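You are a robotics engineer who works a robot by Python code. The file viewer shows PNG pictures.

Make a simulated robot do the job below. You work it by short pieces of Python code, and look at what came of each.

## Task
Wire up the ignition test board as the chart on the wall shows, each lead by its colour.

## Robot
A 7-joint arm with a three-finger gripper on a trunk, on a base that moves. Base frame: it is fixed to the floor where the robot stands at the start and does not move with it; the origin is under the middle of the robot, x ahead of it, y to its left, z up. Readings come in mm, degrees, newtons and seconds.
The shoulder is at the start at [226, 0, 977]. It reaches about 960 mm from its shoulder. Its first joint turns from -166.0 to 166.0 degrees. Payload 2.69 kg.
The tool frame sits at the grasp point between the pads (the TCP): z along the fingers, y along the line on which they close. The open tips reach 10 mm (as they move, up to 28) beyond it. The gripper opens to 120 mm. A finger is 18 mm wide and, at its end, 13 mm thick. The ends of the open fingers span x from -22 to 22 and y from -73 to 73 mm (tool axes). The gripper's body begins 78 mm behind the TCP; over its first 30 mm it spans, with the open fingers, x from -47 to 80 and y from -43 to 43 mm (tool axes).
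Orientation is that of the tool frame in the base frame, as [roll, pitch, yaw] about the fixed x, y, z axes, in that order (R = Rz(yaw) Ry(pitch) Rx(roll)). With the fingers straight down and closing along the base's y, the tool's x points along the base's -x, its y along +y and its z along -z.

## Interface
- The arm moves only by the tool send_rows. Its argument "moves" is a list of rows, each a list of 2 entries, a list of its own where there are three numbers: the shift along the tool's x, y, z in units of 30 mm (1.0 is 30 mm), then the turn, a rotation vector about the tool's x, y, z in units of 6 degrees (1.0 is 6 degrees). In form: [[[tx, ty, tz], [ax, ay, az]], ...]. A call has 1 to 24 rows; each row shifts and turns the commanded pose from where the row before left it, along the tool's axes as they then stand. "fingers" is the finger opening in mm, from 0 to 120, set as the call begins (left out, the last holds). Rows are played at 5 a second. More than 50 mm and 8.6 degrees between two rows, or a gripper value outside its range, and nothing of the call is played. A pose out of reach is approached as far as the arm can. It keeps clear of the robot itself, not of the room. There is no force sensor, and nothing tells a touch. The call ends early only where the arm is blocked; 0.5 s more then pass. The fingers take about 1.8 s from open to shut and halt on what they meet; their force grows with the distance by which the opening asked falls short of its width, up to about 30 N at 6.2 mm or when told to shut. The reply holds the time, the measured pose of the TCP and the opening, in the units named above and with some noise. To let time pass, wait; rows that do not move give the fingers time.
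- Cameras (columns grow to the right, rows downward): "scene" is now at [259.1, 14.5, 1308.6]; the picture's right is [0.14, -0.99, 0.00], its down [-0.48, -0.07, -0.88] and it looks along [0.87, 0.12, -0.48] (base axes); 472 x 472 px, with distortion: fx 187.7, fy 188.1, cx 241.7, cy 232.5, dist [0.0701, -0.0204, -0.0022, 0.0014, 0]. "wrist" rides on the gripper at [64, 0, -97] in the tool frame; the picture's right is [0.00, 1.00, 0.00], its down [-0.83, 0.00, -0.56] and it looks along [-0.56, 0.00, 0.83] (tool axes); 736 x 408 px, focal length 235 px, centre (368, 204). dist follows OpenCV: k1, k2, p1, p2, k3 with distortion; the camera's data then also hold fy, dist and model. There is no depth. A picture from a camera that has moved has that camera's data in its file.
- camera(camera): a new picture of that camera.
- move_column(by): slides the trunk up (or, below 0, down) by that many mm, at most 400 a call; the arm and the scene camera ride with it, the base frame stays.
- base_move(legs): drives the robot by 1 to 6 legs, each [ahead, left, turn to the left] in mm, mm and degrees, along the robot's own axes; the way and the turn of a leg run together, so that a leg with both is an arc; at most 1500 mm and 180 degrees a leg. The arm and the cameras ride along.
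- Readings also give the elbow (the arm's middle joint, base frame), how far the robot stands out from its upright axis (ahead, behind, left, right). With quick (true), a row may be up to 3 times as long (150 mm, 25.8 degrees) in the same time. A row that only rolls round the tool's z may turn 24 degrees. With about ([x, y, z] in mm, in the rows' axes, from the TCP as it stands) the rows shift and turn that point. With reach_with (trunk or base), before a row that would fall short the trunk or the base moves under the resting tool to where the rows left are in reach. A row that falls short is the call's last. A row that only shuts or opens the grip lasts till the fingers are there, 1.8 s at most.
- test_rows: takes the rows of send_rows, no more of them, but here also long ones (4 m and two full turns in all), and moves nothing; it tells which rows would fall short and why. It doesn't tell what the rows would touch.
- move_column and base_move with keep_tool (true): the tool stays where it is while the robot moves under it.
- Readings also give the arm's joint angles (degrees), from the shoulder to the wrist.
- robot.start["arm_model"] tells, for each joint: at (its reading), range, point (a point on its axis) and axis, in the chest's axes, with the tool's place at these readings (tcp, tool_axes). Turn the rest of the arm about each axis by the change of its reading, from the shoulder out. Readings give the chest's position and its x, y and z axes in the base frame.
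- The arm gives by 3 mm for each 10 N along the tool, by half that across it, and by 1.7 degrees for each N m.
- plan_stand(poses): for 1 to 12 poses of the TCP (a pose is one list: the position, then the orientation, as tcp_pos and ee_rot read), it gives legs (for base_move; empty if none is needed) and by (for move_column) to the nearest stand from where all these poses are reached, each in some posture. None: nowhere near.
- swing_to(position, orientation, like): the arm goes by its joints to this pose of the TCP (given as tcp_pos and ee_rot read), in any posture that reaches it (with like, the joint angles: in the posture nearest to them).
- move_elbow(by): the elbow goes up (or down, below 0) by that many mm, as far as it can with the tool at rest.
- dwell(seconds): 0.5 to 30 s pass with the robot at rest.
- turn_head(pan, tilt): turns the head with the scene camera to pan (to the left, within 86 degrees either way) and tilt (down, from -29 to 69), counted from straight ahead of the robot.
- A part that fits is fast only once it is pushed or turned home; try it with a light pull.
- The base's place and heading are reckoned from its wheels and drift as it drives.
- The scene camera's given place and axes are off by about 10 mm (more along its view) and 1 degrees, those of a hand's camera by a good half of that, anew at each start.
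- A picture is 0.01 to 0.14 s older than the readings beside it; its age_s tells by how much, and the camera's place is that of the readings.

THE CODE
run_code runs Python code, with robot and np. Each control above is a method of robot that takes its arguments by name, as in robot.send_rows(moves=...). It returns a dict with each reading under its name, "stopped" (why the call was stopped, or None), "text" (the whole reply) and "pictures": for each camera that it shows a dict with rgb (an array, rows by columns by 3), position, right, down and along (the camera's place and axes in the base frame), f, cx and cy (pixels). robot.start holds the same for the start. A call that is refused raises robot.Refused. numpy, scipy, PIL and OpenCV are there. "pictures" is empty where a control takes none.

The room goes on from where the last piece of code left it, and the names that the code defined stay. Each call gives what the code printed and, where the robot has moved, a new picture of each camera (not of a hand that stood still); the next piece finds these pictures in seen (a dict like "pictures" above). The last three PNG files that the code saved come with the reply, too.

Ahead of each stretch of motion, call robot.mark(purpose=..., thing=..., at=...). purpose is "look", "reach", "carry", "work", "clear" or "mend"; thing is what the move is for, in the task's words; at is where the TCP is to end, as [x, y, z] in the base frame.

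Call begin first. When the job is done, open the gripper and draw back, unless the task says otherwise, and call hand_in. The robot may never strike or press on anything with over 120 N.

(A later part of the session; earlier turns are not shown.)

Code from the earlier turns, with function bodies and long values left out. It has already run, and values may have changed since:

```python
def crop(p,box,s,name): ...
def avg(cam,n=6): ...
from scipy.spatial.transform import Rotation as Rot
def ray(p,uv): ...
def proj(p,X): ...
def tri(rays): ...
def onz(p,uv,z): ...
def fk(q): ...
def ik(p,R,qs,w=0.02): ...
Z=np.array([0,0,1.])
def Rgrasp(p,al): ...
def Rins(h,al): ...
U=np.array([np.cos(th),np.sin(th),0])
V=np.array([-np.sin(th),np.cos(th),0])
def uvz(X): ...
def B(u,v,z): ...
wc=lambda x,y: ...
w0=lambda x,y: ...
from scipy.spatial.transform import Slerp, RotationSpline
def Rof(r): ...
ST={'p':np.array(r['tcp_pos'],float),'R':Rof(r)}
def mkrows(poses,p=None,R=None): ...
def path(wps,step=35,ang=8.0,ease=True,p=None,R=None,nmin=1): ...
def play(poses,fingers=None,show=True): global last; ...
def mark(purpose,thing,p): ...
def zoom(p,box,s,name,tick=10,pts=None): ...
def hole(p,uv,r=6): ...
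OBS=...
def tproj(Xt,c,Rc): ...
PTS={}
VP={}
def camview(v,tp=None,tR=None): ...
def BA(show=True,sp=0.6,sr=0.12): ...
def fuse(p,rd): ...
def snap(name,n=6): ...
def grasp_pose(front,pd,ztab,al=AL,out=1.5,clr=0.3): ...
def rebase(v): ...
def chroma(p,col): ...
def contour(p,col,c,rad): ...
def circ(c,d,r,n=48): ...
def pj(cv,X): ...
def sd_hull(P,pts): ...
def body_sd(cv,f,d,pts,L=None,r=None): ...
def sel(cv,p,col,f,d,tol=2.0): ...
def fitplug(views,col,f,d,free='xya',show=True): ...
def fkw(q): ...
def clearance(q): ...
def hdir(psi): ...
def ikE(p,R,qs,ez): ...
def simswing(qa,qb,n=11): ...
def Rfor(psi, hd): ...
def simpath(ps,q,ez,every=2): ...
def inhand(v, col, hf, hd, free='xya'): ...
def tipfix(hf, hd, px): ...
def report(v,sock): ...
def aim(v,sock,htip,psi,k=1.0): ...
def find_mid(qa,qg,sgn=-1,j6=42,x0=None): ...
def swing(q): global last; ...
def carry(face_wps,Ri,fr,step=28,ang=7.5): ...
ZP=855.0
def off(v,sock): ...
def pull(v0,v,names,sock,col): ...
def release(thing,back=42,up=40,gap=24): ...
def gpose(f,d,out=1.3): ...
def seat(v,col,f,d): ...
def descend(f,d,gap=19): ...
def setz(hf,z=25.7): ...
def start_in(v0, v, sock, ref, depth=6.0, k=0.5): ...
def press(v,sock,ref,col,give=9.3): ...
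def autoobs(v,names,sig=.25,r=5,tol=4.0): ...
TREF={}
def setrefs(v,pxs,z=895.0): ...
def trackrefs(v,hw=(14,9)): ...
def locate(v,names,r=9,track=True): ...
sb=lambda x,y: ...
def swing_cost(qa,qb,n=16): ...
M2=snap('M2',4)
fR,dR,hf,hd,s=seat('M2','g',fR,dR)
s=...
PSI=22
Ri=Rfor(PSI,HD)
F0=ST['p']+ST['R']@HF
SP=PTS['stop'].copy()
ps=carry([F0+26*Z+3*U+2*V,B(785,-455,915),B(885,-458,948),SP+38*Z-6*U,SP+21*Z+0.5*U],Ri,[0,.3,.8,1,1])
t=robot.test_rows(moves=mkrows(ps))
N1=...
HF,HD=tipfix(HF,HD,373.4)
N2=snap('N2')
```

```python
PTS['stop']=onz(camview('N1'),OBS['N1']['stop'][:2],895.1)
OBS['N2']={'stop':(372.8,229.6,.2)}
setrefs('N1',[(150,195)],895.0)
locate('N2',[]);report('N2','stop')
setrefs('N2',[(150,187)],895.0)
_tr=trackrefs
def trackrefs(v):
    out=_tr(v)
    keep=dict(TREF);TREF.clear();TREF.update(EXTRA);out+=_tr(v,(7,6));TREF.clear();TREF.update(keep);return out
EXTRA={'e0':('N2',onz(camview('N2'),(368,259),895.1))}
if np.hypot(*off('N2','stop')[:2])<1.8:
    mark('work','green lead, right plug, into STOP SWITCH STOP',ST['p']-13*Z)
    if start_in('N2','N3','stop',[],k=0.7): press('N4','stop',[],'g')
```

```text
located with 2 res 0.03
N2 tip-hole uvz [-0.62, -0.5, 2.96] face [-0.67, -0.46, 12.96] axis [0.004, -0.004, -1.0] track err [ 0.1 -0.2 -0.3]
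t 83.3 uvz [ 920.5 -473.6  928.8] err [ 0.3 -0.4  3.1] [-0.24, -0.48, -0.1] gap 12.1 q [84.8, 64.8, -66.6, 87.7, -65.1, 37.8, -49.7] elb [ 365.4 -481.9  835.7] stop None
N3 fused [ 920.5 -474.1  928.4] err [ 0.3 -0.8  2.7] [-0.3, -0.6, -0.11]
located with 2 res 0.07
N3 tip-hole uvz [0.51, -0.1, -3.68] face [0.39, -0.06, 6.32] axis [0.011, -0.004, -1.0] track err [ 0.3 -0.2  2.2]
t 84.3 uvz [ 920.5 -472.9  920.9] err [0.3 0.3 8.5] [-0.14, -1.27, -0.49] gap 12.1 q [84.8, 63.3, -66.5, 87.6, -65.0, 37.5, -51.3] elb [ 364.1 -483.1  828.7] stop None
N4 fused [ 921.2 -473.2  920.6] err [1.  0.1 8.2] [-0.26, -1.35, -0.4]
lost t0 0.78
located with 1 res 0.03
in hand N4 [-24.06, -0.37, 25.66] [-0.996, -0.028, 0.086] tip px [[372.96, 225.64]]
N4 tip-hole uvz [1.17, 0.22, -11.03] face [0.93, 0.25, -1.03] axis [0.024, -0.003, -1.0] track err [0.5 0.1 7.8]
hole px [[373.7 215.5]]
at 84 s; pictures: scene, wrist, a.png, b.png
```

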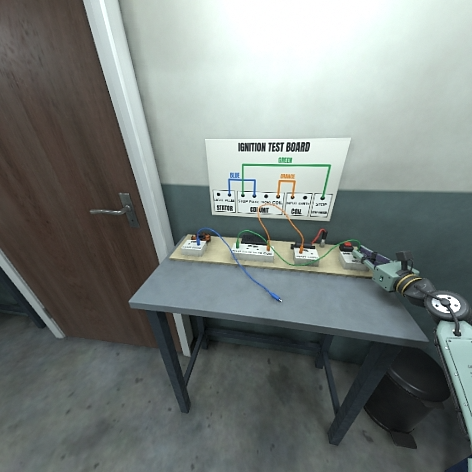

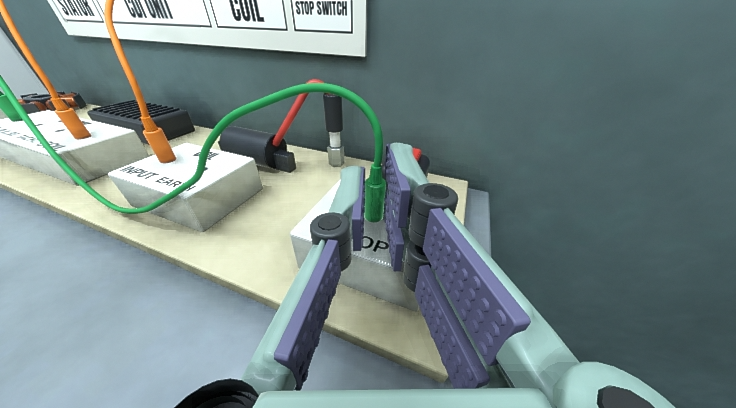

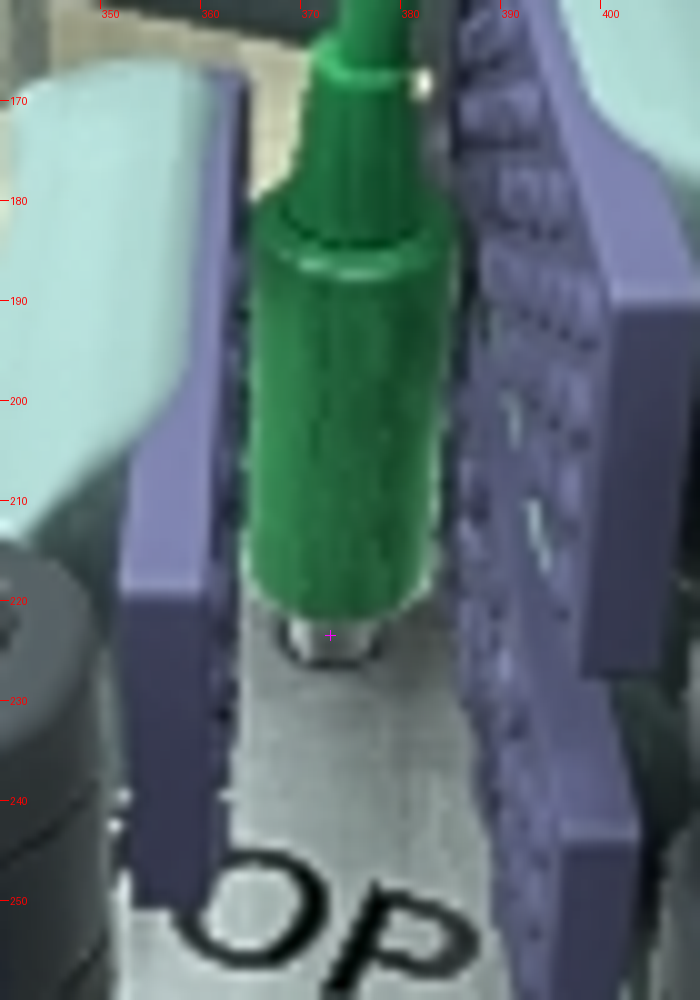

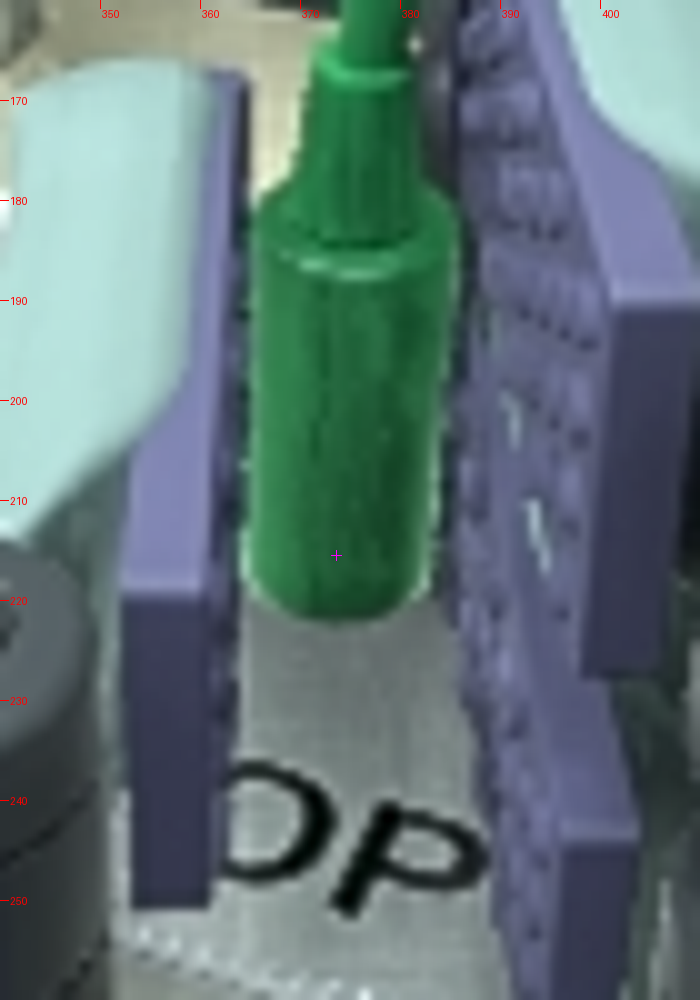

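```python
setrefs('N4',[(143,173)],895.0);EXTRA={'e0':('N4',onz(camview('N4'),(379,245),895.1))}
rise=pull('N4','N5',[],'stop','g');print('rise',rise,pj(camview('N5'),PTS['stop']))
if abs(pj(camview('N5'),PTS['stop'])[0,1]-215.5)<0.6:
    release('green lead, right plug',back=48,up=40)
    O1=snap('O1');TREF.clear();EXTRA={};locate('O1',[],track=False)
    zoom(O1,(330,160,410,260),9,'a.png',pts=pj(camview('O1'),circ(PTS['stop'],Z,6,8)))
    S=avg('scene');crop(S,(135,180,410,340),5,'b.png')
```

```text
t 85.3 uvz [ 920.5 -473.5  920.5] err [ 0.3 -0.3 -2.1] [-0.32, -0.05, -0.21] gap 12.1 q [84.9, 64.5, -66.9, 87.6, -65.3, 38.0, -49.8] elb [ 364.5 -483.9  837.1] stop None
N5 fused [ 921.5 -473.8  921. ] err [ 1.3 -0.5 -1.6] [-0.42, -0.11, -0.13]
lost t0 0.8
located with 1 res 0.03
in hand N5 [-24.11, -0.35, 25.67] [-0.996, -0.027, 0.086] tip px [[373.01, 225.69]]
N5 tip-hole uvz [0.88, 0.16, -10.82] face [0.86, 0.22, -0.82] axis [0.003, -0.006, -1.0] track err [ 1.   0.1 -1.7]
rise 0.2118089688145801 [[373.7 215.7]]
t 86.0 uvz [ 920.4 -473.4  920.7] err [ 0.2 -0.2 -0.4] [0.18, 0.0, -0.03] gap 23.5 q [84.8, 64.5, -66.9, 87.5, -65.1, 38.0, -49.5] elb [ 366.6 -484.5  835.7] stop None
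t 87.4 uvz [ 876.3 -491.9  963.3] err [ 0.6 -0.6  0.7] [0.14, 0.1, -0.03] gap 23.5 q [90.4, 67.2, -65.0, 91.7, -63.6, 41.4, -45.7] elb [ 332.1 -495.8  851.2] stop None
O1 fused [ 877.4 -492.3  964.1] err [ 1.7 -1.1  1.5] [0.05, -0.01, -0.09]
at 87 s; pictures: scene, wrist, a.png, b.png
```

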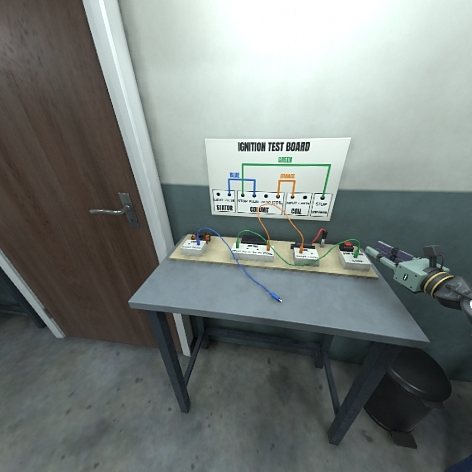

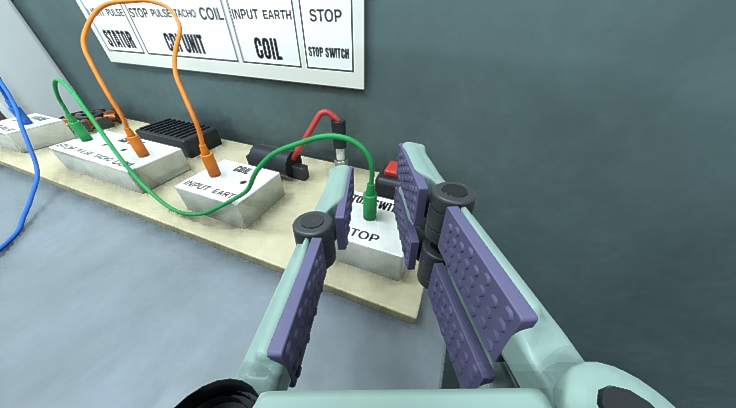

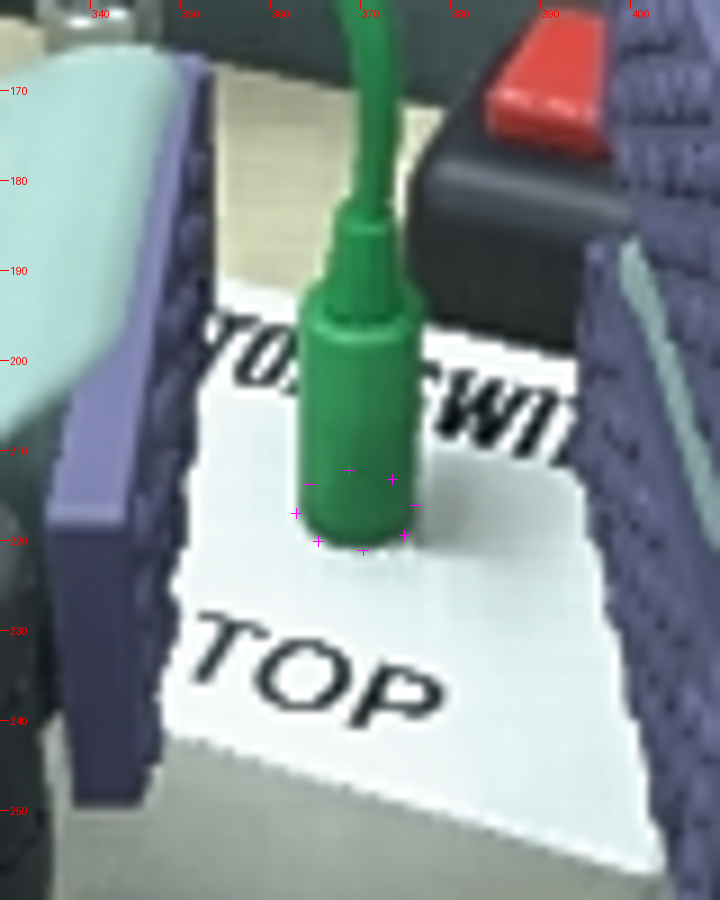

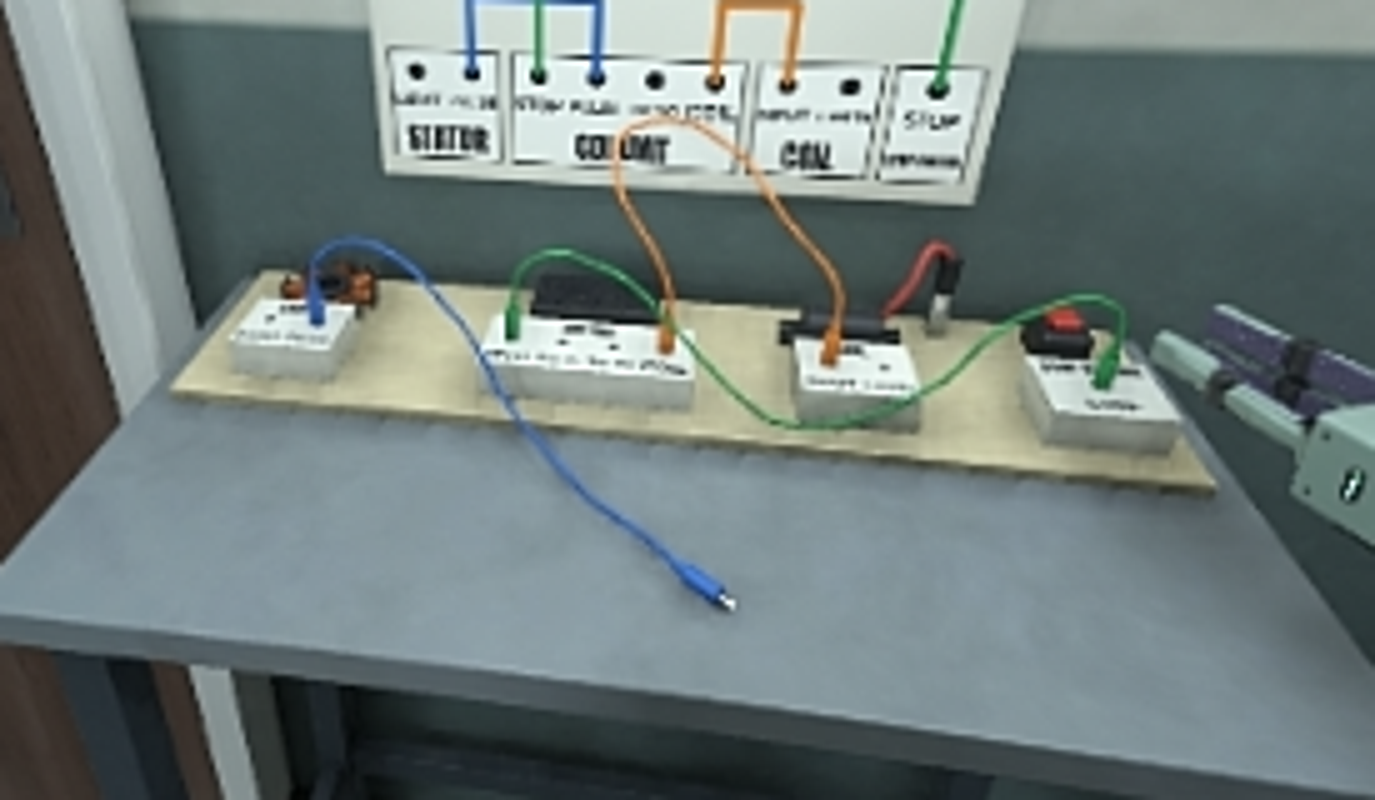

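```python
sb=lambda x,y:(135+x/5,180+y/5)
a=onz(S,sb(720,596),866);b=onz(S,sb(690,571),866);print(uvz(a),uvz(b))
fB=a.copy();fB[2]=ZP;dB=(a-b)/np.linalg.norm(a-b);print(np.round(uvz(dB),2).tolist())
# green arch: scene rays against the wrist picture's green pixels
m=chroma(O1,'g')>25; ys,xs=np.nonzero(m[:, :260]); gp=np.c_[xs+.5,ys+.5]
dS=np.array(ray(S,sb(513,335))[0])
corr=np.array([0,0,-10.])
for px in [(515,285),(530,262),(560,252),(590,258),(620,275),(655,305),(690,345),(730,390),(780,424)]:
    o,d=ray(S,sb(*px));X=o+np.outer(np.arange(450,800,1.),d)+corr
    X=X[(X@U>840)&(X@U<975)&(X[:,2]>855)]
    uv=pj(camview('O1'),X);dist=np.array([np.min(np.hypot(*(gp-u).T)) for u in uv]);k=dist<1
    print(px,[uvz(x).round().tolist() for x in X[k][::3]])
for dy in (0,8,16):
  d=Rot.from_rotvec(-Z*np.radians(dy)).apply(dB);G,Rg=gpose(fB,d)
  for ez in (1040,1100,1160):
    print(dy,ez,ikE(G,Rg,np.array([55,105,-85,110,105,-95,-170.]),ez))
```

```text
[ 745.5 -197.7  866. ] [ 762.2 -180.3  866. ]
[-0.69, -0.72, 0.0]
(515, 285) [[941.0, -45.0, 944.0], [943.0, -44.0, 942.0], [946.0, -44.0, 941.0], [961.0, -42.0, 932.0], [963.0, -41.0, 931.0], [966.0, -41.0, 929.0]]
(530, 262) [[942.0, -56.0, 964.0], [945.0, -56.0, 962.0], [954.0, -54.0, 958.0], [956.0, -54.0, 956.0], [959.0, -54.0, 955.0], [961.0, -53.0, 953.0]]
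(560, 252) [[940.0, -79.0, 975.0], [943.0, -78.0, 974.0], [945.0, -78.0, 972.0], [948.0, -78.0, 971.0], [950.0, -77.0, 970.0]]
(590, 258) [[931.0, -101.0, 977.0], [934.0, -101.0, 975.0], [937.0, -101.0, 974.0], [939.0, -101.0, 972.0], [942.0, -101.0, 971.0]]
(620, 275) [[919.0, -124.0, 971.0], [922.0, -124.0, 970.0], [931.0, -123.0, 964.0], [934.0, -123.0, 963.0], [937.0, -123.0, 961.0]]
(655, 305) [[907.0, -150.0, 956.0], [910.0, -150.0, 954.0], [912.0, -150.0, 953.0], [922.0, -150.0, 946.0], [925.0, -150.0, 945.0]]
(690, 345) [[912.0, -177.0, 922.0], [914.0, -177.0, 920.0], [917.0, -177.0, 918.0]]
(730, 390) [[902.0, -207.0, 892.0], [905.0, -207.0, 890.0], [907.0, -208.0, 889.0], [909.0, -208.0, 887.0]]
(780, 424) [[898.0, -245.0, 869.0], [900.0, -245.0, 867.0], [903.0, -245.0, 865.0], [905.0, -246.0, 863.0], [908.0, -246.0, 862.0]]
0 1040 [  54.1   98.6  -76.5  105.2  102.6 -105.5 -172.9]
0 1100 [  56.   109.2  -84.4  105.2  110.4  -95.1 -176. ]
0 1160 [  56.3  120.6  -93.   105.2  119.1  -84.8 -180.8]
8 1040 [  54.2   98.6  -76.7  104.3  103.  -105.4 -165.8]
8 1100 [  56.   109.3  -84.7  104.3  110.9  -95.1 -169. ]
8 1160 [  56.2  120.7  -93.5  104.3  119.8  -84.7 -173.9]
16 1040 [  54.4   98.6  -76.9  103.5  103.5 -105.2 -158.7]
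16 1100 [  56.2  109.3  -85.   103.5  111.5  -94.9 -162. ]
16 1160 [  56.3  120.7  -94.   103.5  120.5  -84.6 -167. ]
at 87 s; pictures: none, as the robot has not moved
```

```python
def swing_cost(qa,qb,n=18):
    P=[];pen=0
    for s in np.linspace(0,1,n):
        a,b,pts,_=fkw(qa+(qb-qa)*s); P.append(a)
        if s>0.15:
            for c in ([-22,0,28],[22,0,28]):
                t=uvz(a+b@c)
                pen+=max(0,min(t[0]-865,1030-t[2]))**2+max(0,890-t[2])**2+max(0,t[0]-970)**2+max(0,min(t[0]-880,t[1]+340))**2
    P=np.array(P); return np.linalg.norm(np.diff(P,axis=0),axis=1).sum(),pen
DY=12
dB2=Rot.from_rotvec(-Z*np.radians(DY)).apply(dB)
fB2=fB-12*dB+12*dB2
G,Rg=gpose(fB2,dB2)
qn=np.array(last['joint angles'])
qb=ikE(G+40*Z,Rg,np.array([55,105,-85,110,105,-95,-165.]),1090);print(qb)
simswing(qn,qb)
qm=find_mid(qn,qb,sgn=-1,j6=60,x0=np.array([70,100,-80,120,80,-80,-145.]));print(qm,uvz(fkw(qm)[2][3]))
simswing(qn,qm)
```

```text
[  55.   106.9  -77.6  101.5  110.6 -103.1 -164.2]
0.0 tcp [ 876.5 -493.2  963.9] z [0.92, 0.37, -0.08] x [0.07, 0.04, 1.0] wrist [ 658.8 -580.5  983.5]
0.1 tcp [ 902.9 -460.9 1046.1] z [0.91, 0.37, 0.17] x [-0.16, -0.04, 0.99] wrist [ 687.6 -547.7 1007.1]
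0.2 tcp [ 925.7 -446.  1106.5] z [0.9, 0.28, 0.33] x [-0.3, -0.13, 0.94] wrist [ 713.3 -511.9 1029.3]
0.3 tcp [ 951.6 -439.9 1137.4] z [0.92, 0.14, 0.37] x [-0.34, -0.19, 0.92] wrist [ 735.5 -473.3 1050.1]
0.4 tcp [ 979.9 -431.  1136. ] z [0.96, 0.01, 0.28] x [-0.27, -0.24, 0.93] wrist [ 754.1 -432.6 1069.3]
0.5 tcp [1002.7 -409.3 1105.6] z [0.99, -0.08, 0.08] x [-0.1, -0.26, 0.96] wrist [ 768.8 -390.1 1087. ]
0.6 tcp [1008.6 -371.1 1054.9] z [0.97, -0.1, -0.21] x [0.18, -0.24, 0.96] wrist [ 779.5 -346.5 1103.2]
0.7 tcp [ 987.4 -319.5  997.1] z [0.85, -0.07, -0.51] x [0.5, -0.15, 0.85] wrist [ 786.2 -302.2 1117.9]
0.8 tcp [ 935.3 -263.7  946.9] z [0.62, -0.03, -0.78] x [0.78, 0.03, 0.62] wrist [ 788.8 -257.6 1131.1]
0.9 tcp [ 856.9 -214.7  917.9] z [0.3, -0.01, -0.96] x [0.92, 0.28, 0.28] wrist [ 787.4 -213.4 1142.8]
1.0 tcp [ 765.1 -181.3  918.6] z [-0.07, -0.05, -1.0] x [0.82, 0.56, -0.09] wrist [ 782.1 -169.8 1153.1]
[  88.5   65.7  -63.8  133.5   68.4  -57.6 -137.7] [ 342.9 -491.9  844.4]
0.0 tcp [ 876.5 -493.2  963.9] z [0.92, 0.37, -0.08] x [0.07, 0.04, 1.0] wrist [ 658.8 -580.5  983.5]
0.1 tcp [ 874.8 -463.9 1028.2] z [0.91, 0.39, 0.15] x [-0.14, -0.04, 0.99] wrist [ 660.6 -555.4  993.7]
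0.2 tcp [ 867.1 -448.2 1081.3] z [0.88, 0.35, 0.33] x [-0.3, -0.14, 0.94] wrist [ 660.6 -530.1 1003.3]
0.3 tcp [ 859.1 -442.4 1118.9] z [0.85, 0.26, 0.45] x [-0.4, -0.23, 0.89] wrist [ 658.7 -504.7 1012.2]
0.4 tcp [ 854.7 -441.  1138.7] z [0.85, 0.16, 0.5] x [-0.44, -0.31, 0.84] wrist [ 654.9 -479.3 1020.3]
0.5 tcp [ 855.2 -437.1 1140.4] z [0.87, 0.07, 0.48] x [-0.42, -0.37, 0.83] wrist [ 649.3 -454.  1027.6]
0.6 tcp [ 858.8 -424.7 1125.4] z [0.92, 0.02, 0.39] x [-0.34, -0.43, 0.84] wrist [ 641.8 -429.1 1034.1]
0.7 tcp [ 861.  -399.8 1096.7] z [0.97, 0.02, 0.24] x [-0.21, -0.47, 0.86] wrist [ 632.6 -404.5 1039.7]
0.8 tcp [ 855.9 -361.3 1058.4] z [0.99, 0.08, 0.06] x [-0.01, -0.47, 0.88] wrist [ 621.7 -380.5 1044.3]
0.9 tcp [ 837.8 -311.7 1014.8] z [0.97, 0.19, -0.14] x [0.21, -0.41, 0.89] wrist [ 609.2 -357.2 1047.9]
1.0 tcp [ 802.1 -256.3  970.3] z [0.88, 0.33, -0.34] x [0.44, -0.28, 0.85] wrist [ 595.1 -334.6 1050.5]
at 87 s; pictures: none, as the robot has not moved
```

```python
for q in ([92,104,-80,134,50,-58,-125],[96,108,-84,136,35,-55,-115],[90,100,-76,134,65,-66,-135]):
    q=np.array(q,float);print(q,uvz(fkw(q)[2][3]),np.round(swing_cost(qn,q)));simswing(qn,q,7)
```

```text
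[  92.  104.  -80.  134.   50.  -58. -125.] [ 325.3 -507.  1071.2] [449. 257.]
0.0 tcp [ 876.5 -493.2  963.9] z [0.92, 0.37, -0.08] x [0.07, 0.04, 1.0] wrist [ 658.8 -580.5  983.5]
0.2 tcp [ 877.6 -440.7 1067.3] z [0.9, 0.39, 0.18] x [-0.2, 0.02, 0.98] wrist [ 664.6 -532.1 1026. ]
0.3 tcp [ 874.4 -403.3 1131.7] z [0.89, 0.33, 0.32] x [-0.33, -0.02, 0.94] wrist [ 665.2 -479.9 1055.6]
0.5 tcp [ 877.5 -378.  1149.7] z [0.92, 0.21, 0.33] x [-0.33, -0.03, 0.94] wrist [ 660.4 -426.8 1072.9]
0.7 tcp [ 881.3 -358.1 1118.7] z [0.98, 0.07, 0.17] x [-0.17, -0.0, 0.99] wrist [ 649.9 -375.7 1079. ]
0.8 tcp [ 867.1 -340.7 1045.3] z [0.99, -0.05, -0.13] x [0.13, 0.09, 0.99] wrist [ 633.9 -328.6 1075.5]
1.0 tcp [ 813.9 -329.   950.1] z [0.86, -0.18, -0.49] x [0.52, 0.22, 0.83] wrist [ 612.6 -287.3 1064.6]
[  96.  108.  -84.  136.   35.  -55. -115.] [ 302.  -501.2 1092.9] [406.  47.]
0.0 tcp [ 876.5 -493.2  963.9] z [0.92, 0.37, -0.08] x [0.07, 0.04, 1.0] wrist [ 658.8 -580.5  983.5]
0.2 tcp [ 876.7 -442.  1060.1] z [0.91, 0.38, 0.14] x [-0.17, 0.05, 0.98] wrist [ 662.  -532.5 1026.7]
0.3 tcp [ 872.1 -401.6 1119.9] z [0.9, 0.34, 0.28] x [-0.31, 0.04, 0.95] wrist [ 660.2 -481.  1054.9]
0.5 tcp [ 871.4 -374.6 1138.6] z [0.93, 0.23, 0.3] x [-0.31, 0.05, 0.95] wrist [ 653.3 -429.2 1069. ]
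0.7 tcp [ 871.1 -359.5 1114.5] z [0.98, 0.09, 0.19] x [-0.19, 0.09, 0.98] wrist [ 640.8 -380.4 1070.7]
0.8 tcp [ 857.1 -355.1 1052.3] z [1.0, -0.08, -0.04] x [0.06, 0.17, 0.98] wrist [ 622.7 -336.8 1062.7]
1.0 tcp [ 811.4 -361.6  967.8] z [0.9, -0.26, -0.34] x [0.41, 0.27, 0.87] wrist [ 598.9 -299.6 1047.9]
[  90.  100.  -76.  134.   65.  -66. -135.] [ 336.9 -511.2 1049.1] [506. 650.]
0.0 tcp [ 876.5 -493.2  963.9] z [0.92, 0.37, -0.08] x [0.07, 0.04, 1.0] wrist [ 658.8 -580.5  983.5]
0.2 tcp [ 876.8 -442.7 1077. ] z [0.9, 0.38, 0.22] x [-0.23, -0.01, 0.97] wrist [ 665.  -531.8 1025.7]
0.3 tcp [ 873.5 -412.5 1144.9] z [0.88, 0.28, 0.37] x [-0.37, -0.08, 0.93] wrist [ 665.7 -479.1 1056.6]
0.5 tcp [ 879.2 -391.8 1157.4] z [0.93, 0.14, 0.34] x [-0.33, -0.11, 0.94] wrist [ 660.8 -425.1 1076.3]
0.7 tcp [ 883.8 -367.2 1113.3] z [0.99, 0.02, 0.12] x [-0.12, -0.08, 0.99] wrist [ 650.1 -372.2 1085.5]
0.8 tcp [ 861.1 -335.  1025.1] z [0.97, -0.05, -0.26] x [0.26, 0.02, 0.97] wrist [ 633.8 -322.7 1085.4]
1.0 tcp [ 787.5 -304.8  922.7] z [0.74, -0.11, -0.66] x [0.67, 0.2, 0.72] wrist [ 612.2 -278.4 1077.6]
at 87 s; pictures: none, as the robot has not moved
```

```python
qm=np.array([90,104,-84,136,30,-56,-112.]);simswing(qn,qm,5)
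mark('reach','blue lead, right plug',G)
swing(qm)
Rm=Slerp([0,1],Rot.from_matrix([ST['R'],Rg]))
ps=path([(G+48*Z-22*V+6*U,Rm(.85).as_matrix()),(G+22*Z,Rg)],step=25)
t=robot.test_rows(moves=mkrows(ps));print(len(ps),t['text']);simpath(ps,last['joint angles'],(1070,1080),3)
if t['text'].startswith('every row') and not last['stopped'] and last['joint angles'][5]<0:
    play(ps,fingers=28)
    P1=snap('P1');VP['P1']=(P1['tp'],P1['tR'])
    zoom(P1,(310,100,470,250),7,'a.png',pts=pj(camview('P1'),[fB,fB-25*dB,fB+10*dB]))
```

```text
0.0 tcp [ 876.5 -493.2  963.9] z [0.92, 0.37, -0.08] x [0.07, 0.04, 1.0] wrist [ 658.8 -580.5  983.5]
0.2 tcp [ 881.7 -408.6 1090. ] z [0.9, 0.38, 0.23] x [-0.26, 0.03, 0.97] wrist [ 670.8 -498.5 1036.7]
0.5 tcp [ 881.8 -351.8 1133.8] z [0.91, 0.26, 0.31] x [-0.33, 0.01, 0.95] wrist [ 666.9 -413.6 1060.2]
0.8 tcp [ 880.2 -320.  1087.3] z [0.99, 0.07, 0.12] x [-0.13, 0.08, 0.99] wrist [ 647.1 -335.8 1058.6]
1.0 tcp [ 834.  -312.8  973.1] z [0.94, -0.17, -0.28] x [0.32, 0.26, 0.91] wrist [ 612.  -272.5 1040.1]
swing t 90.2 [ 833.7 -313.8  972.2] err [-0.4 -1.  -0.9] q [90.4, 104.5, -84.5, 136.2, 29.2, -55.2, -111.0] elb [ 334.8 -506.5 1072.1] None
12 every row is in reach
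0 [ 829.  -307.1  972.9] [  90.   103.9  -81.3  135.7   37.8  -56.6 -118. ] low 938 clr 217
3 [ 804.9 -273.8  965.3] [  84.5  103.4  -70.9  129.9   71.3  -68.7 -142.9] low 926 clr 277
6 [ 785.7 -238.1  948.4] [  73.5  103.6  -68.6  120.    90.2  -85.4 -154.8] low 910 clr 293
9 [ 770.2 -200.8  924.6] [  61.1  104.5  -72.9  108.3  103.3  -98.8 -161. ] low 893 clr 274
11 [ 765.1 -181.3  900.6] [  55.1  105.3  -78.8  102.8  109.  -101.9 -163.7] low 871 clr 258
t 93.1 uvz [ 765.6 -178.4  902.2] err [0.5 3.  1.6] [-0.14, 0.03, 0.04] gap 27.4 q [55.4, 107.5, -80.2, 102.7, 110.8, -100.3, -164.4] elb [ 526.7 -419.  1091.7] stop None
P1 fused [ 766.  -179.7  901.3] err [0.8 1.6 0.7] [-0.11, 0.11, 0.14]
at 93 s; pictures: scene, wrist, a.png
```

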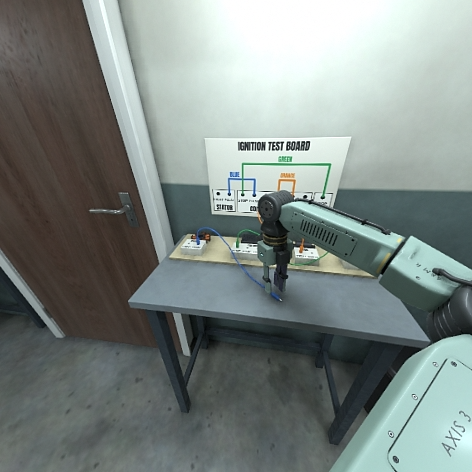

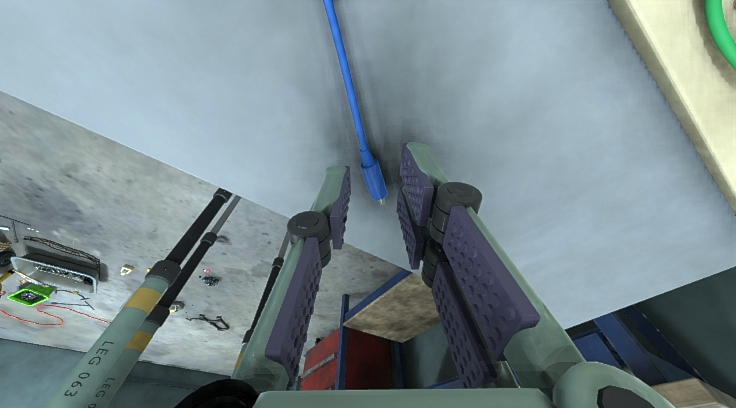

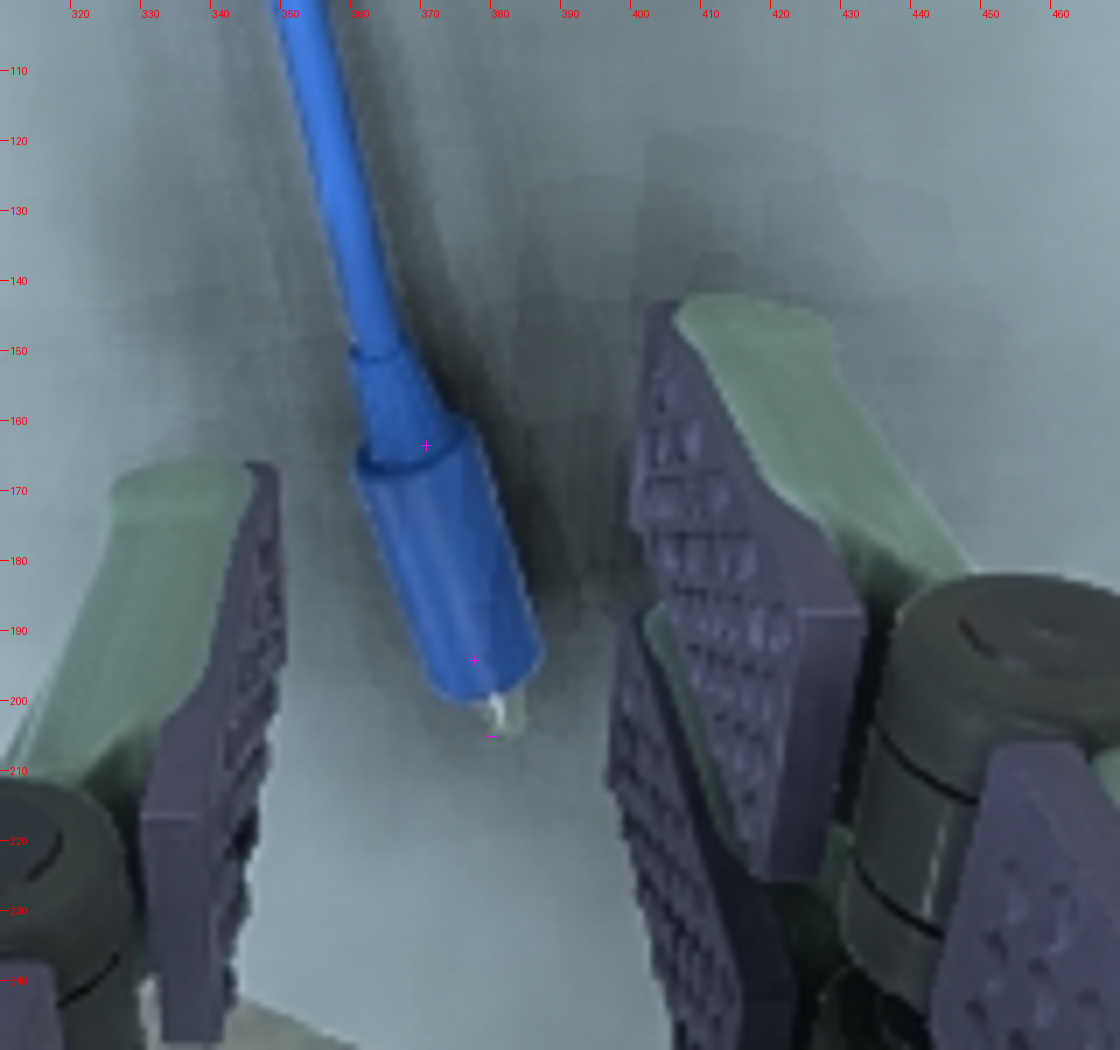

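```python
fB,dB=fitplug(['P1'],'b',fB,Rot.from_rotvec(Z*np.radians(4)).apply(dB),'xya')
cur=-(ST['R'][:,0]*[1,1,0]);cur/=np.linalg.norm(cur)
mis=np.degrees(np.arctan2(np.cross(cur,dB)[2],cur@dB));print('misalign',mis)
for dy in (0,4,6,8,10,12):
    d=Rot.from_rotvec(-Z*np.radians(dy)).apply(dB);G,Rg=gpose(fB-12*dB+12*d,d,1.9);G[2]=876.9
    print(dy,robot.test_rows(moves=mkrows(path([(G,Rg)],step=8)))['text'][:200],ikE(G,Rg,np.array(last['joint angles']),1080)[4:],ikE(G,Rg,np.array(last['joint angles']),1000)[4:])
```

```text
front [745.8, -198.48, 855.0] dir [-0.629, -0.777, 0.0] L 24.9 r 5.9 rms 0.15 mean -0.2 [167]
misalign 16.85226671536948
0 every row is in reach [ 107.4  -98.3 -179.2] [  97.3 -112.3 -176. ]
4 every row is in reach [ 107.6  -98.3 -175.5] [  97.5 -112.3 -172.3]
6 every row is in reach [ 107.8  -98.3 -173.7] [  97.6 -112.3 -170.5]
8 every row is in reach [ 107.9  -98.3 -171.9] [  97.7 -112.3 -168.6]
10 every row is in reach [ 108.   -98.3 -170.1] [  97.8 -112.2 -166.8]
12 every row is in reach [ 108.2  -98.2 -168.2] [  97.9 -112.2 -164.9]
at 93 s; pictures: scene, wrist
```

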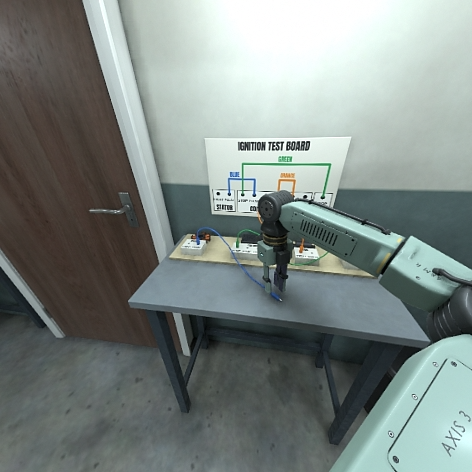

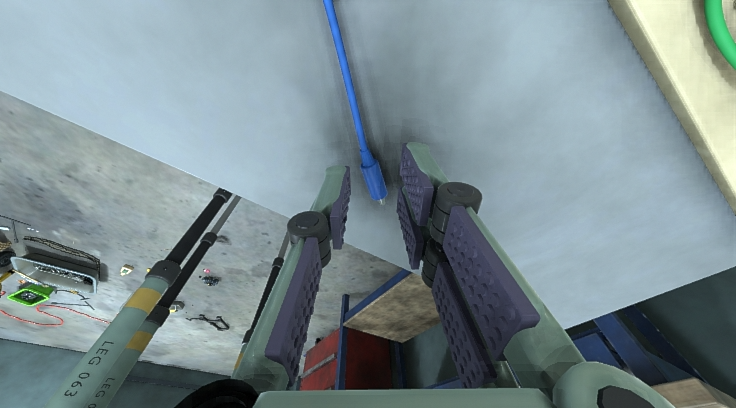

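```python
d=Rot.from_rotvec(-Z*np.radians(8.5)).apply(dB)
descend(fB-12*dB+12*d-0.5*(VP['P1'][0]-ST['p'])*[1,1,0]-0.3*d,d,23)
P2=snap('P2',4);VP['P2']=(P2['tp'],P2['tR'])
fB,dB,hf,hd,s=seat('P2','b',fB,dB)
zoom(P2,(310,100,470,250),6,'a.png')
if 25.4<s<28.6 and VP['P2'][0][2]<880.2 and abs(hf[1]-12*hd[1])<2.8:
    play([(ST['p'],ST['R'])],fingers=0)
    P3=snap('P3',4);VP['P3']=(P3['tp'],P3['tR'])
    _,_,HF,HD,s=seat('P3','b',fB-12*dB+12*d,d)
    zoom(P3,(310,100,470,250),6,'b.png')
```

```text
t 94.4 uvz [ 762.5 -180.8  880.2] err [-1.  -0.5  3.3] [-0.15, -0.28, -0.29] gap 22.8 q [55.6, 105.3, -81.3, 105.0, 107.6, -99.1, -171.2] elb [ 528.2 -420.6 1080.2] stop None
P2 fused [ 763.3 -180.8  879.5] err [-0.2 -0.6  2.6] [-0.16, -0.27, -0.08]
front [744.08, -199.74, 855.0] dir [-0.631, -0.776, 0.0] L 24.9 r 5.9 rms 0.26 mean -0.24 [177]
P2 z 879.5 hf [-24.8   0.9  26.8] [-0.985, 0.147, 0.085] s 27.0
t 95.1 uvz [ 764.7 -181.7  878.4] err [ 1.2 -1.4  1.5] [-0.24, -0.62, -0.27] gap 12.2 q [55.9, 105.3, -81.3, 105.4, 107.3, -98.8, -171.1] elb [ 527.  -425.2 1081.9] stop None
P3 fused [ 764.4 -181.9  878.7] err [ 0.9 -1.6  1.8] [-0.27, -0.61, -0.12]
front [743.59, -200.34, 855.0] dir [-0.766, -0.643, 0.0] L 24.9 r 5.9 rms 0.25 mean 0.15 [195]
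P3 z 878.7 hf [-25.8  -0.6  25.9] [-0.996, -0.041, 0.082] s 27.9
at 95 s; pictures: scene, wrist, a.png, b.png
```

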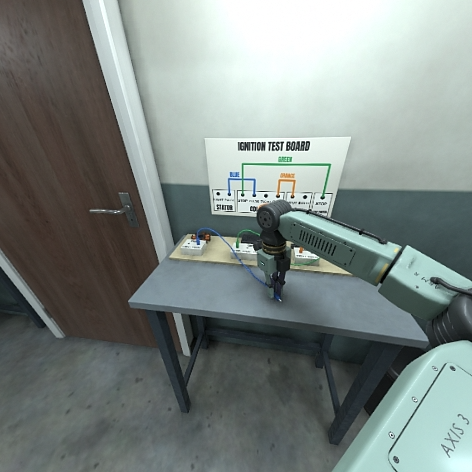

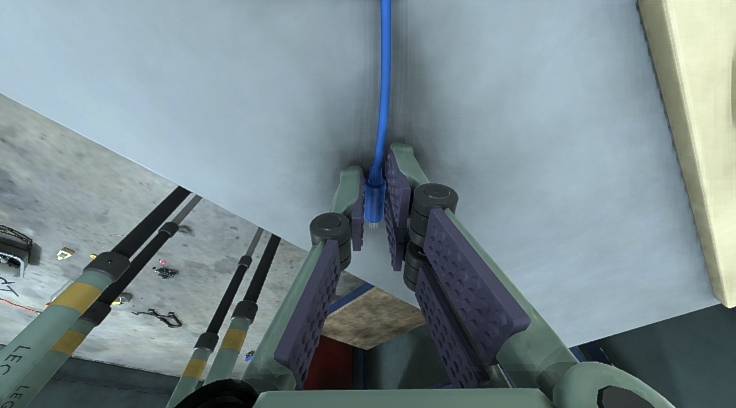

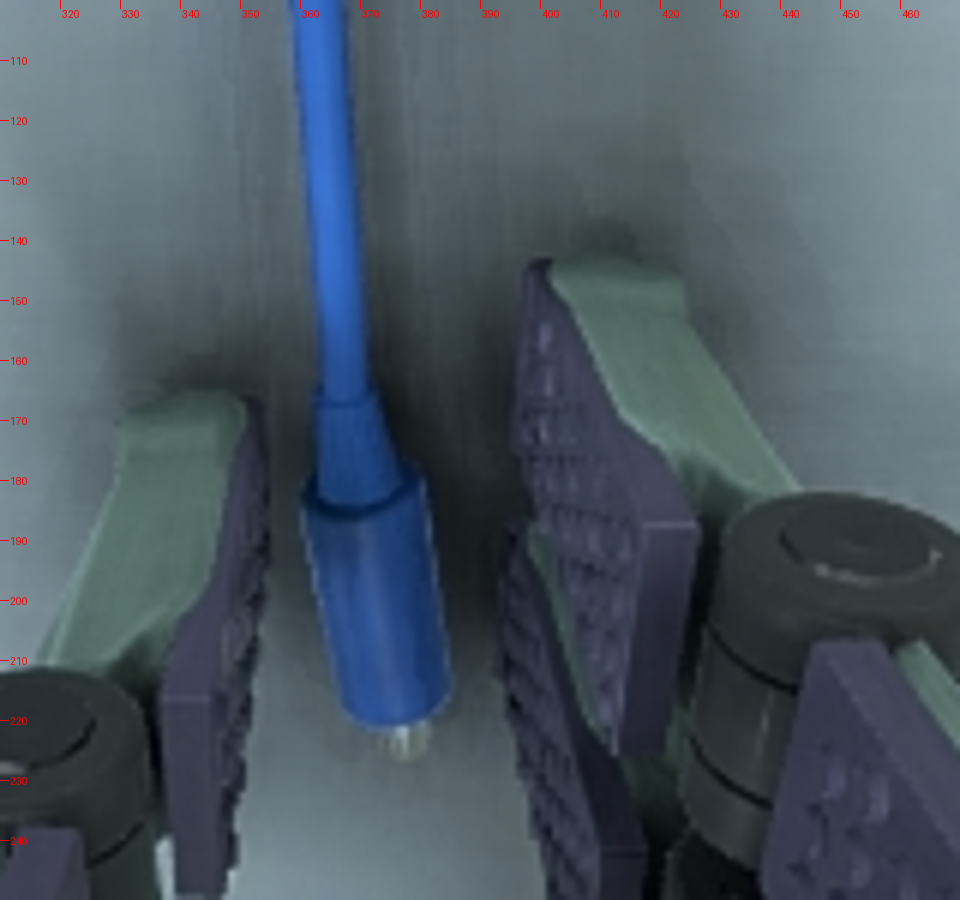

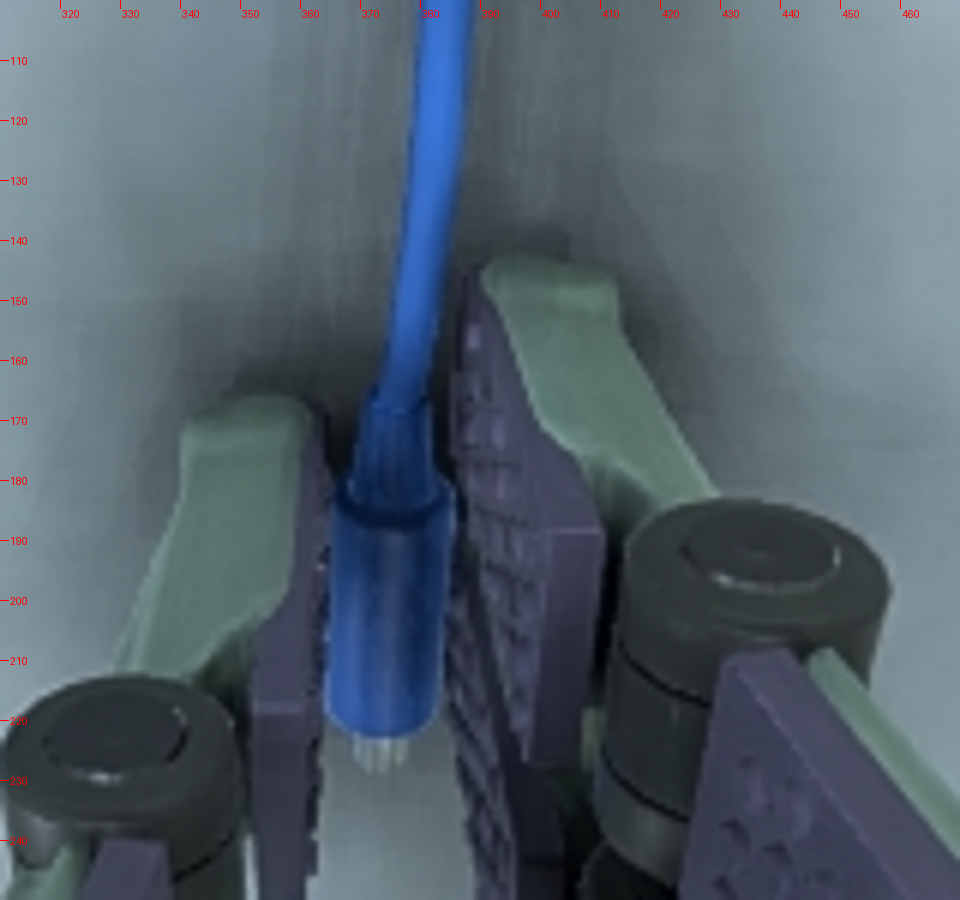

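```python
HF=np.array([-24.9,-0.3,25.7]);HD=np.array([-0.996,-0.025,0.086]);HD/=np.linalg.norm(HD)
PSI=0
Ri=Rfor(PSI,HD);F0=ST['p']+ST['R']@HF
C2=PTS['c2']
ps=carry([F0+26*Z+3*U+3*V,B(790,-150,915),B(850,-95,925),C2+21*Z-30*U],Ri,[0.03,.4,.9,1])
t=robot.test_rows(moves=mkrows(ps));print(len(ps),t['text']);simpath(ps,last['joint angles'],(1080,1060),2)
if t['text'].startswith('every row'):
    mark('carry','blue lead, right plug, to CDI UNIT PULSE',C2-Ri@HF)
    play(ps)
    Q1=snap('Q1');print(np.round(pj(camview('Q1'),[PTS[n] for n in ['c2','c3','st1','earth']]),1).tolist())
    zoom(Q1,(290,60,490,260),5,'a.png')
    S=avg('scene');crop(S,(135,180,410,340),5,'b.png')
```

```text
16 every row is in reach
0 [ 764.6 -179.2  893.6] [  56.   105.4  -79.3  105.   107.8  -99.7 -170.7] low 864 clr 257
2 [ 772.8 -169.8  925.1] [  59.8  104.3  -72.4  110.1  103.4  -95.  -164.1] low 893 clr 273
4 [ 786.1 -153.2  943.7] [  63.1  103.5  -68.9  117.    96.   -86.4 -155.1] low 907 clr 281
6 [ 798.3 -137.5  950.3] [  66.2  103.1  -69.1  124.9   84.7  -76.7 -143.2] low 912 clr 280
8 [ 807.  -124.1  952.9] [  68.3  102.9  -72.   132.9   68.2  -69.5 -127.3] low 915 clr 262
10 [ 816.1 -110.5  954.6] [  67.3  103.1  -78.1  139.1   46.3  -68.2 -108. ] low 920 clr 226
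12 [829.8 -95.2 955.2] [ 61.7 103.6 -87.7 141.3  22.8 -74.4 -89.1] low 925 clr 182
14 [876.7 -81.9 945.9] [ 53.4 104.  -97.1 133.7   9.  -77.  -78.4] low 907 clr 129
15 [891.  -79.2 942.6] [ 51.3 104.  -99.3 131.1   6.3 -77.1 -76. ] low 901 clr 116
t 98.7 uvz [893.2 -79.  941.8] err [ 2.2  0.2 -0.8] [-0.1, 0.03, 0.17] gap 12.2 q [53.0, 88.0, -91.3, 131.0, 2.8, -77.9, -92.9] elb [ 547.5 -422.8  965.8] stop None
Q1 fused [892.9 -79.5 942.9] err [ 1.9 -0.3  0.2] [-0.25, 0.05, 0.23]
[[371.1, 212.6], [422.4, 213.7], [52.7, 205.3], [671.9, 219.5]]
at 99 s; pictures: scene, wrist, a.png, b.png
```

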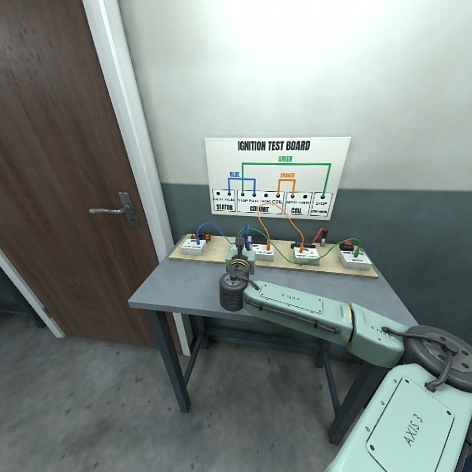

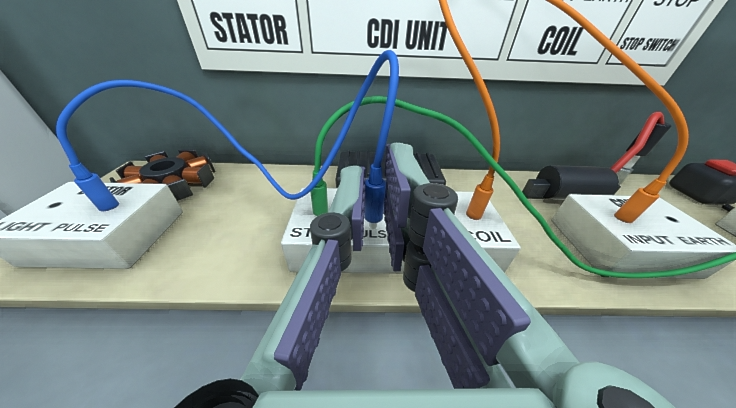

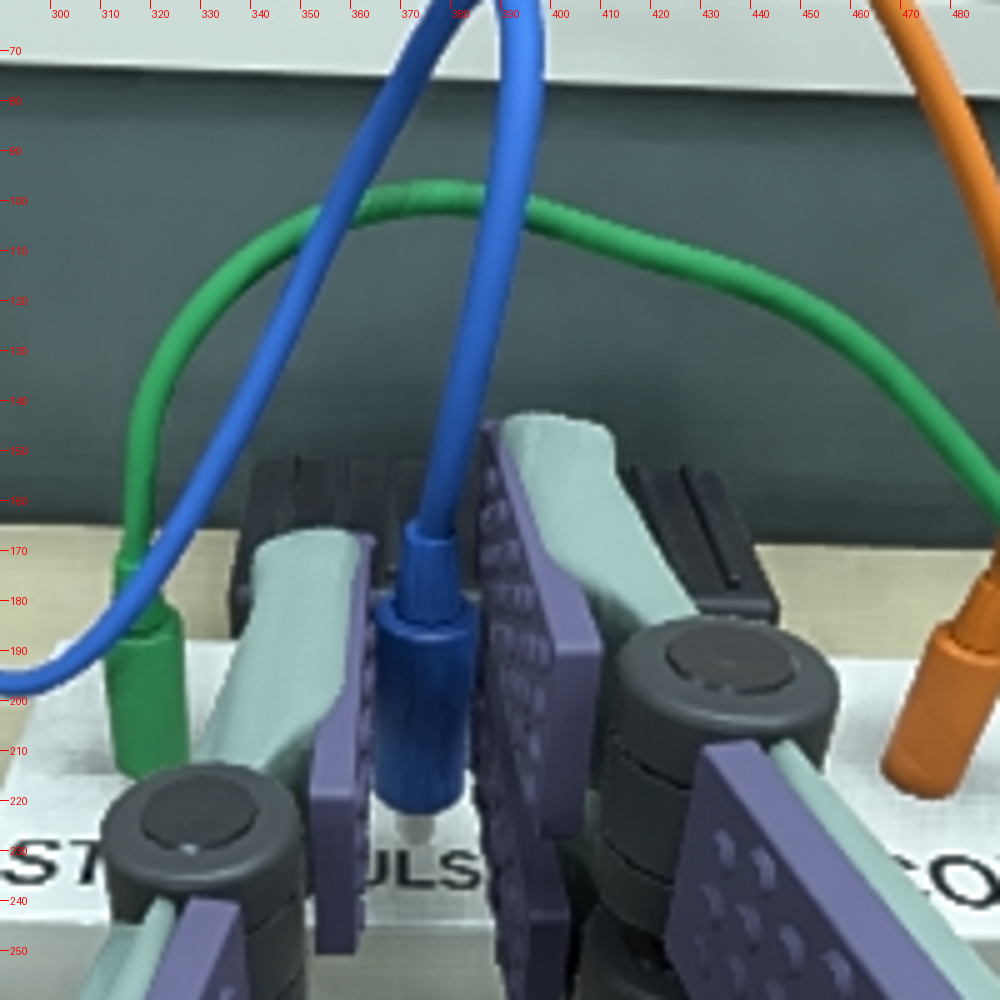

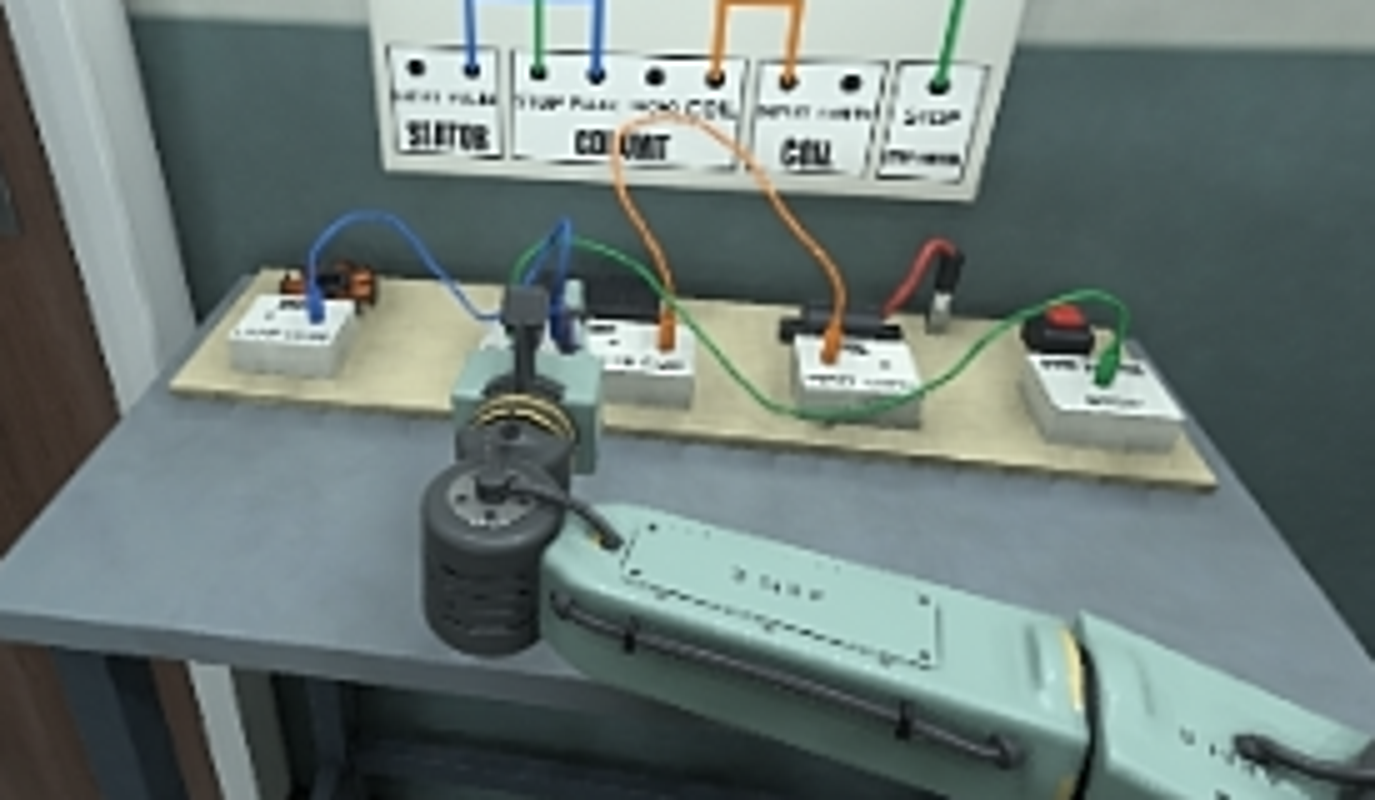

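```python
locate('Q1',['st1','earth'],8,track=False)
HF,HD=tipfix(HF,HD,373.3)
P,R=aim('Q1','c2',4.5,0,.3)
play(path([(P+4*Z-7*U,R),(P,R)],step=11))
Q2=snap('Q2');locate('Q2',['c3','earth','st1'],8,track=False);report('Q2','c2');print(pj(camview('Q2'),PTS['c2']))
zoom(Q2,(340,160,410,260),10,'a.png')
zoom(Q2,(250,30,520,260),4,'b.png')
```

```text
located with 2 res 0.03
t 99.8 uvz [922.2 -77.8 937.1] err [1.6 1.3 1.1] [0.19, 0.08, 0.33] gap 12.2 q [51.4, 87.3, -91.8, 125.7, 2.0, -74.2, -92.6] elb [ 555.4 -416.   960.2] stop None
Q2 fused [922.2 -78.8 936.4] err [1.7 0.4 0.4] [0.09, 0.11, 0.31]
skip c3 [434.1 234.9] (np.float64(428.4606305104191), np.float64(231.9008155732083))
Q2 tip-hole uvz [1.21, 0.62, 4.69] face [1.23, 0.59, 14.69] axis [-0.002, 0.003, -1.0] track err [1.7 0.4 0.4]
[[373.9 234. ]]
at 100 s; pictures: scene, wrist, a.png, b.png
```

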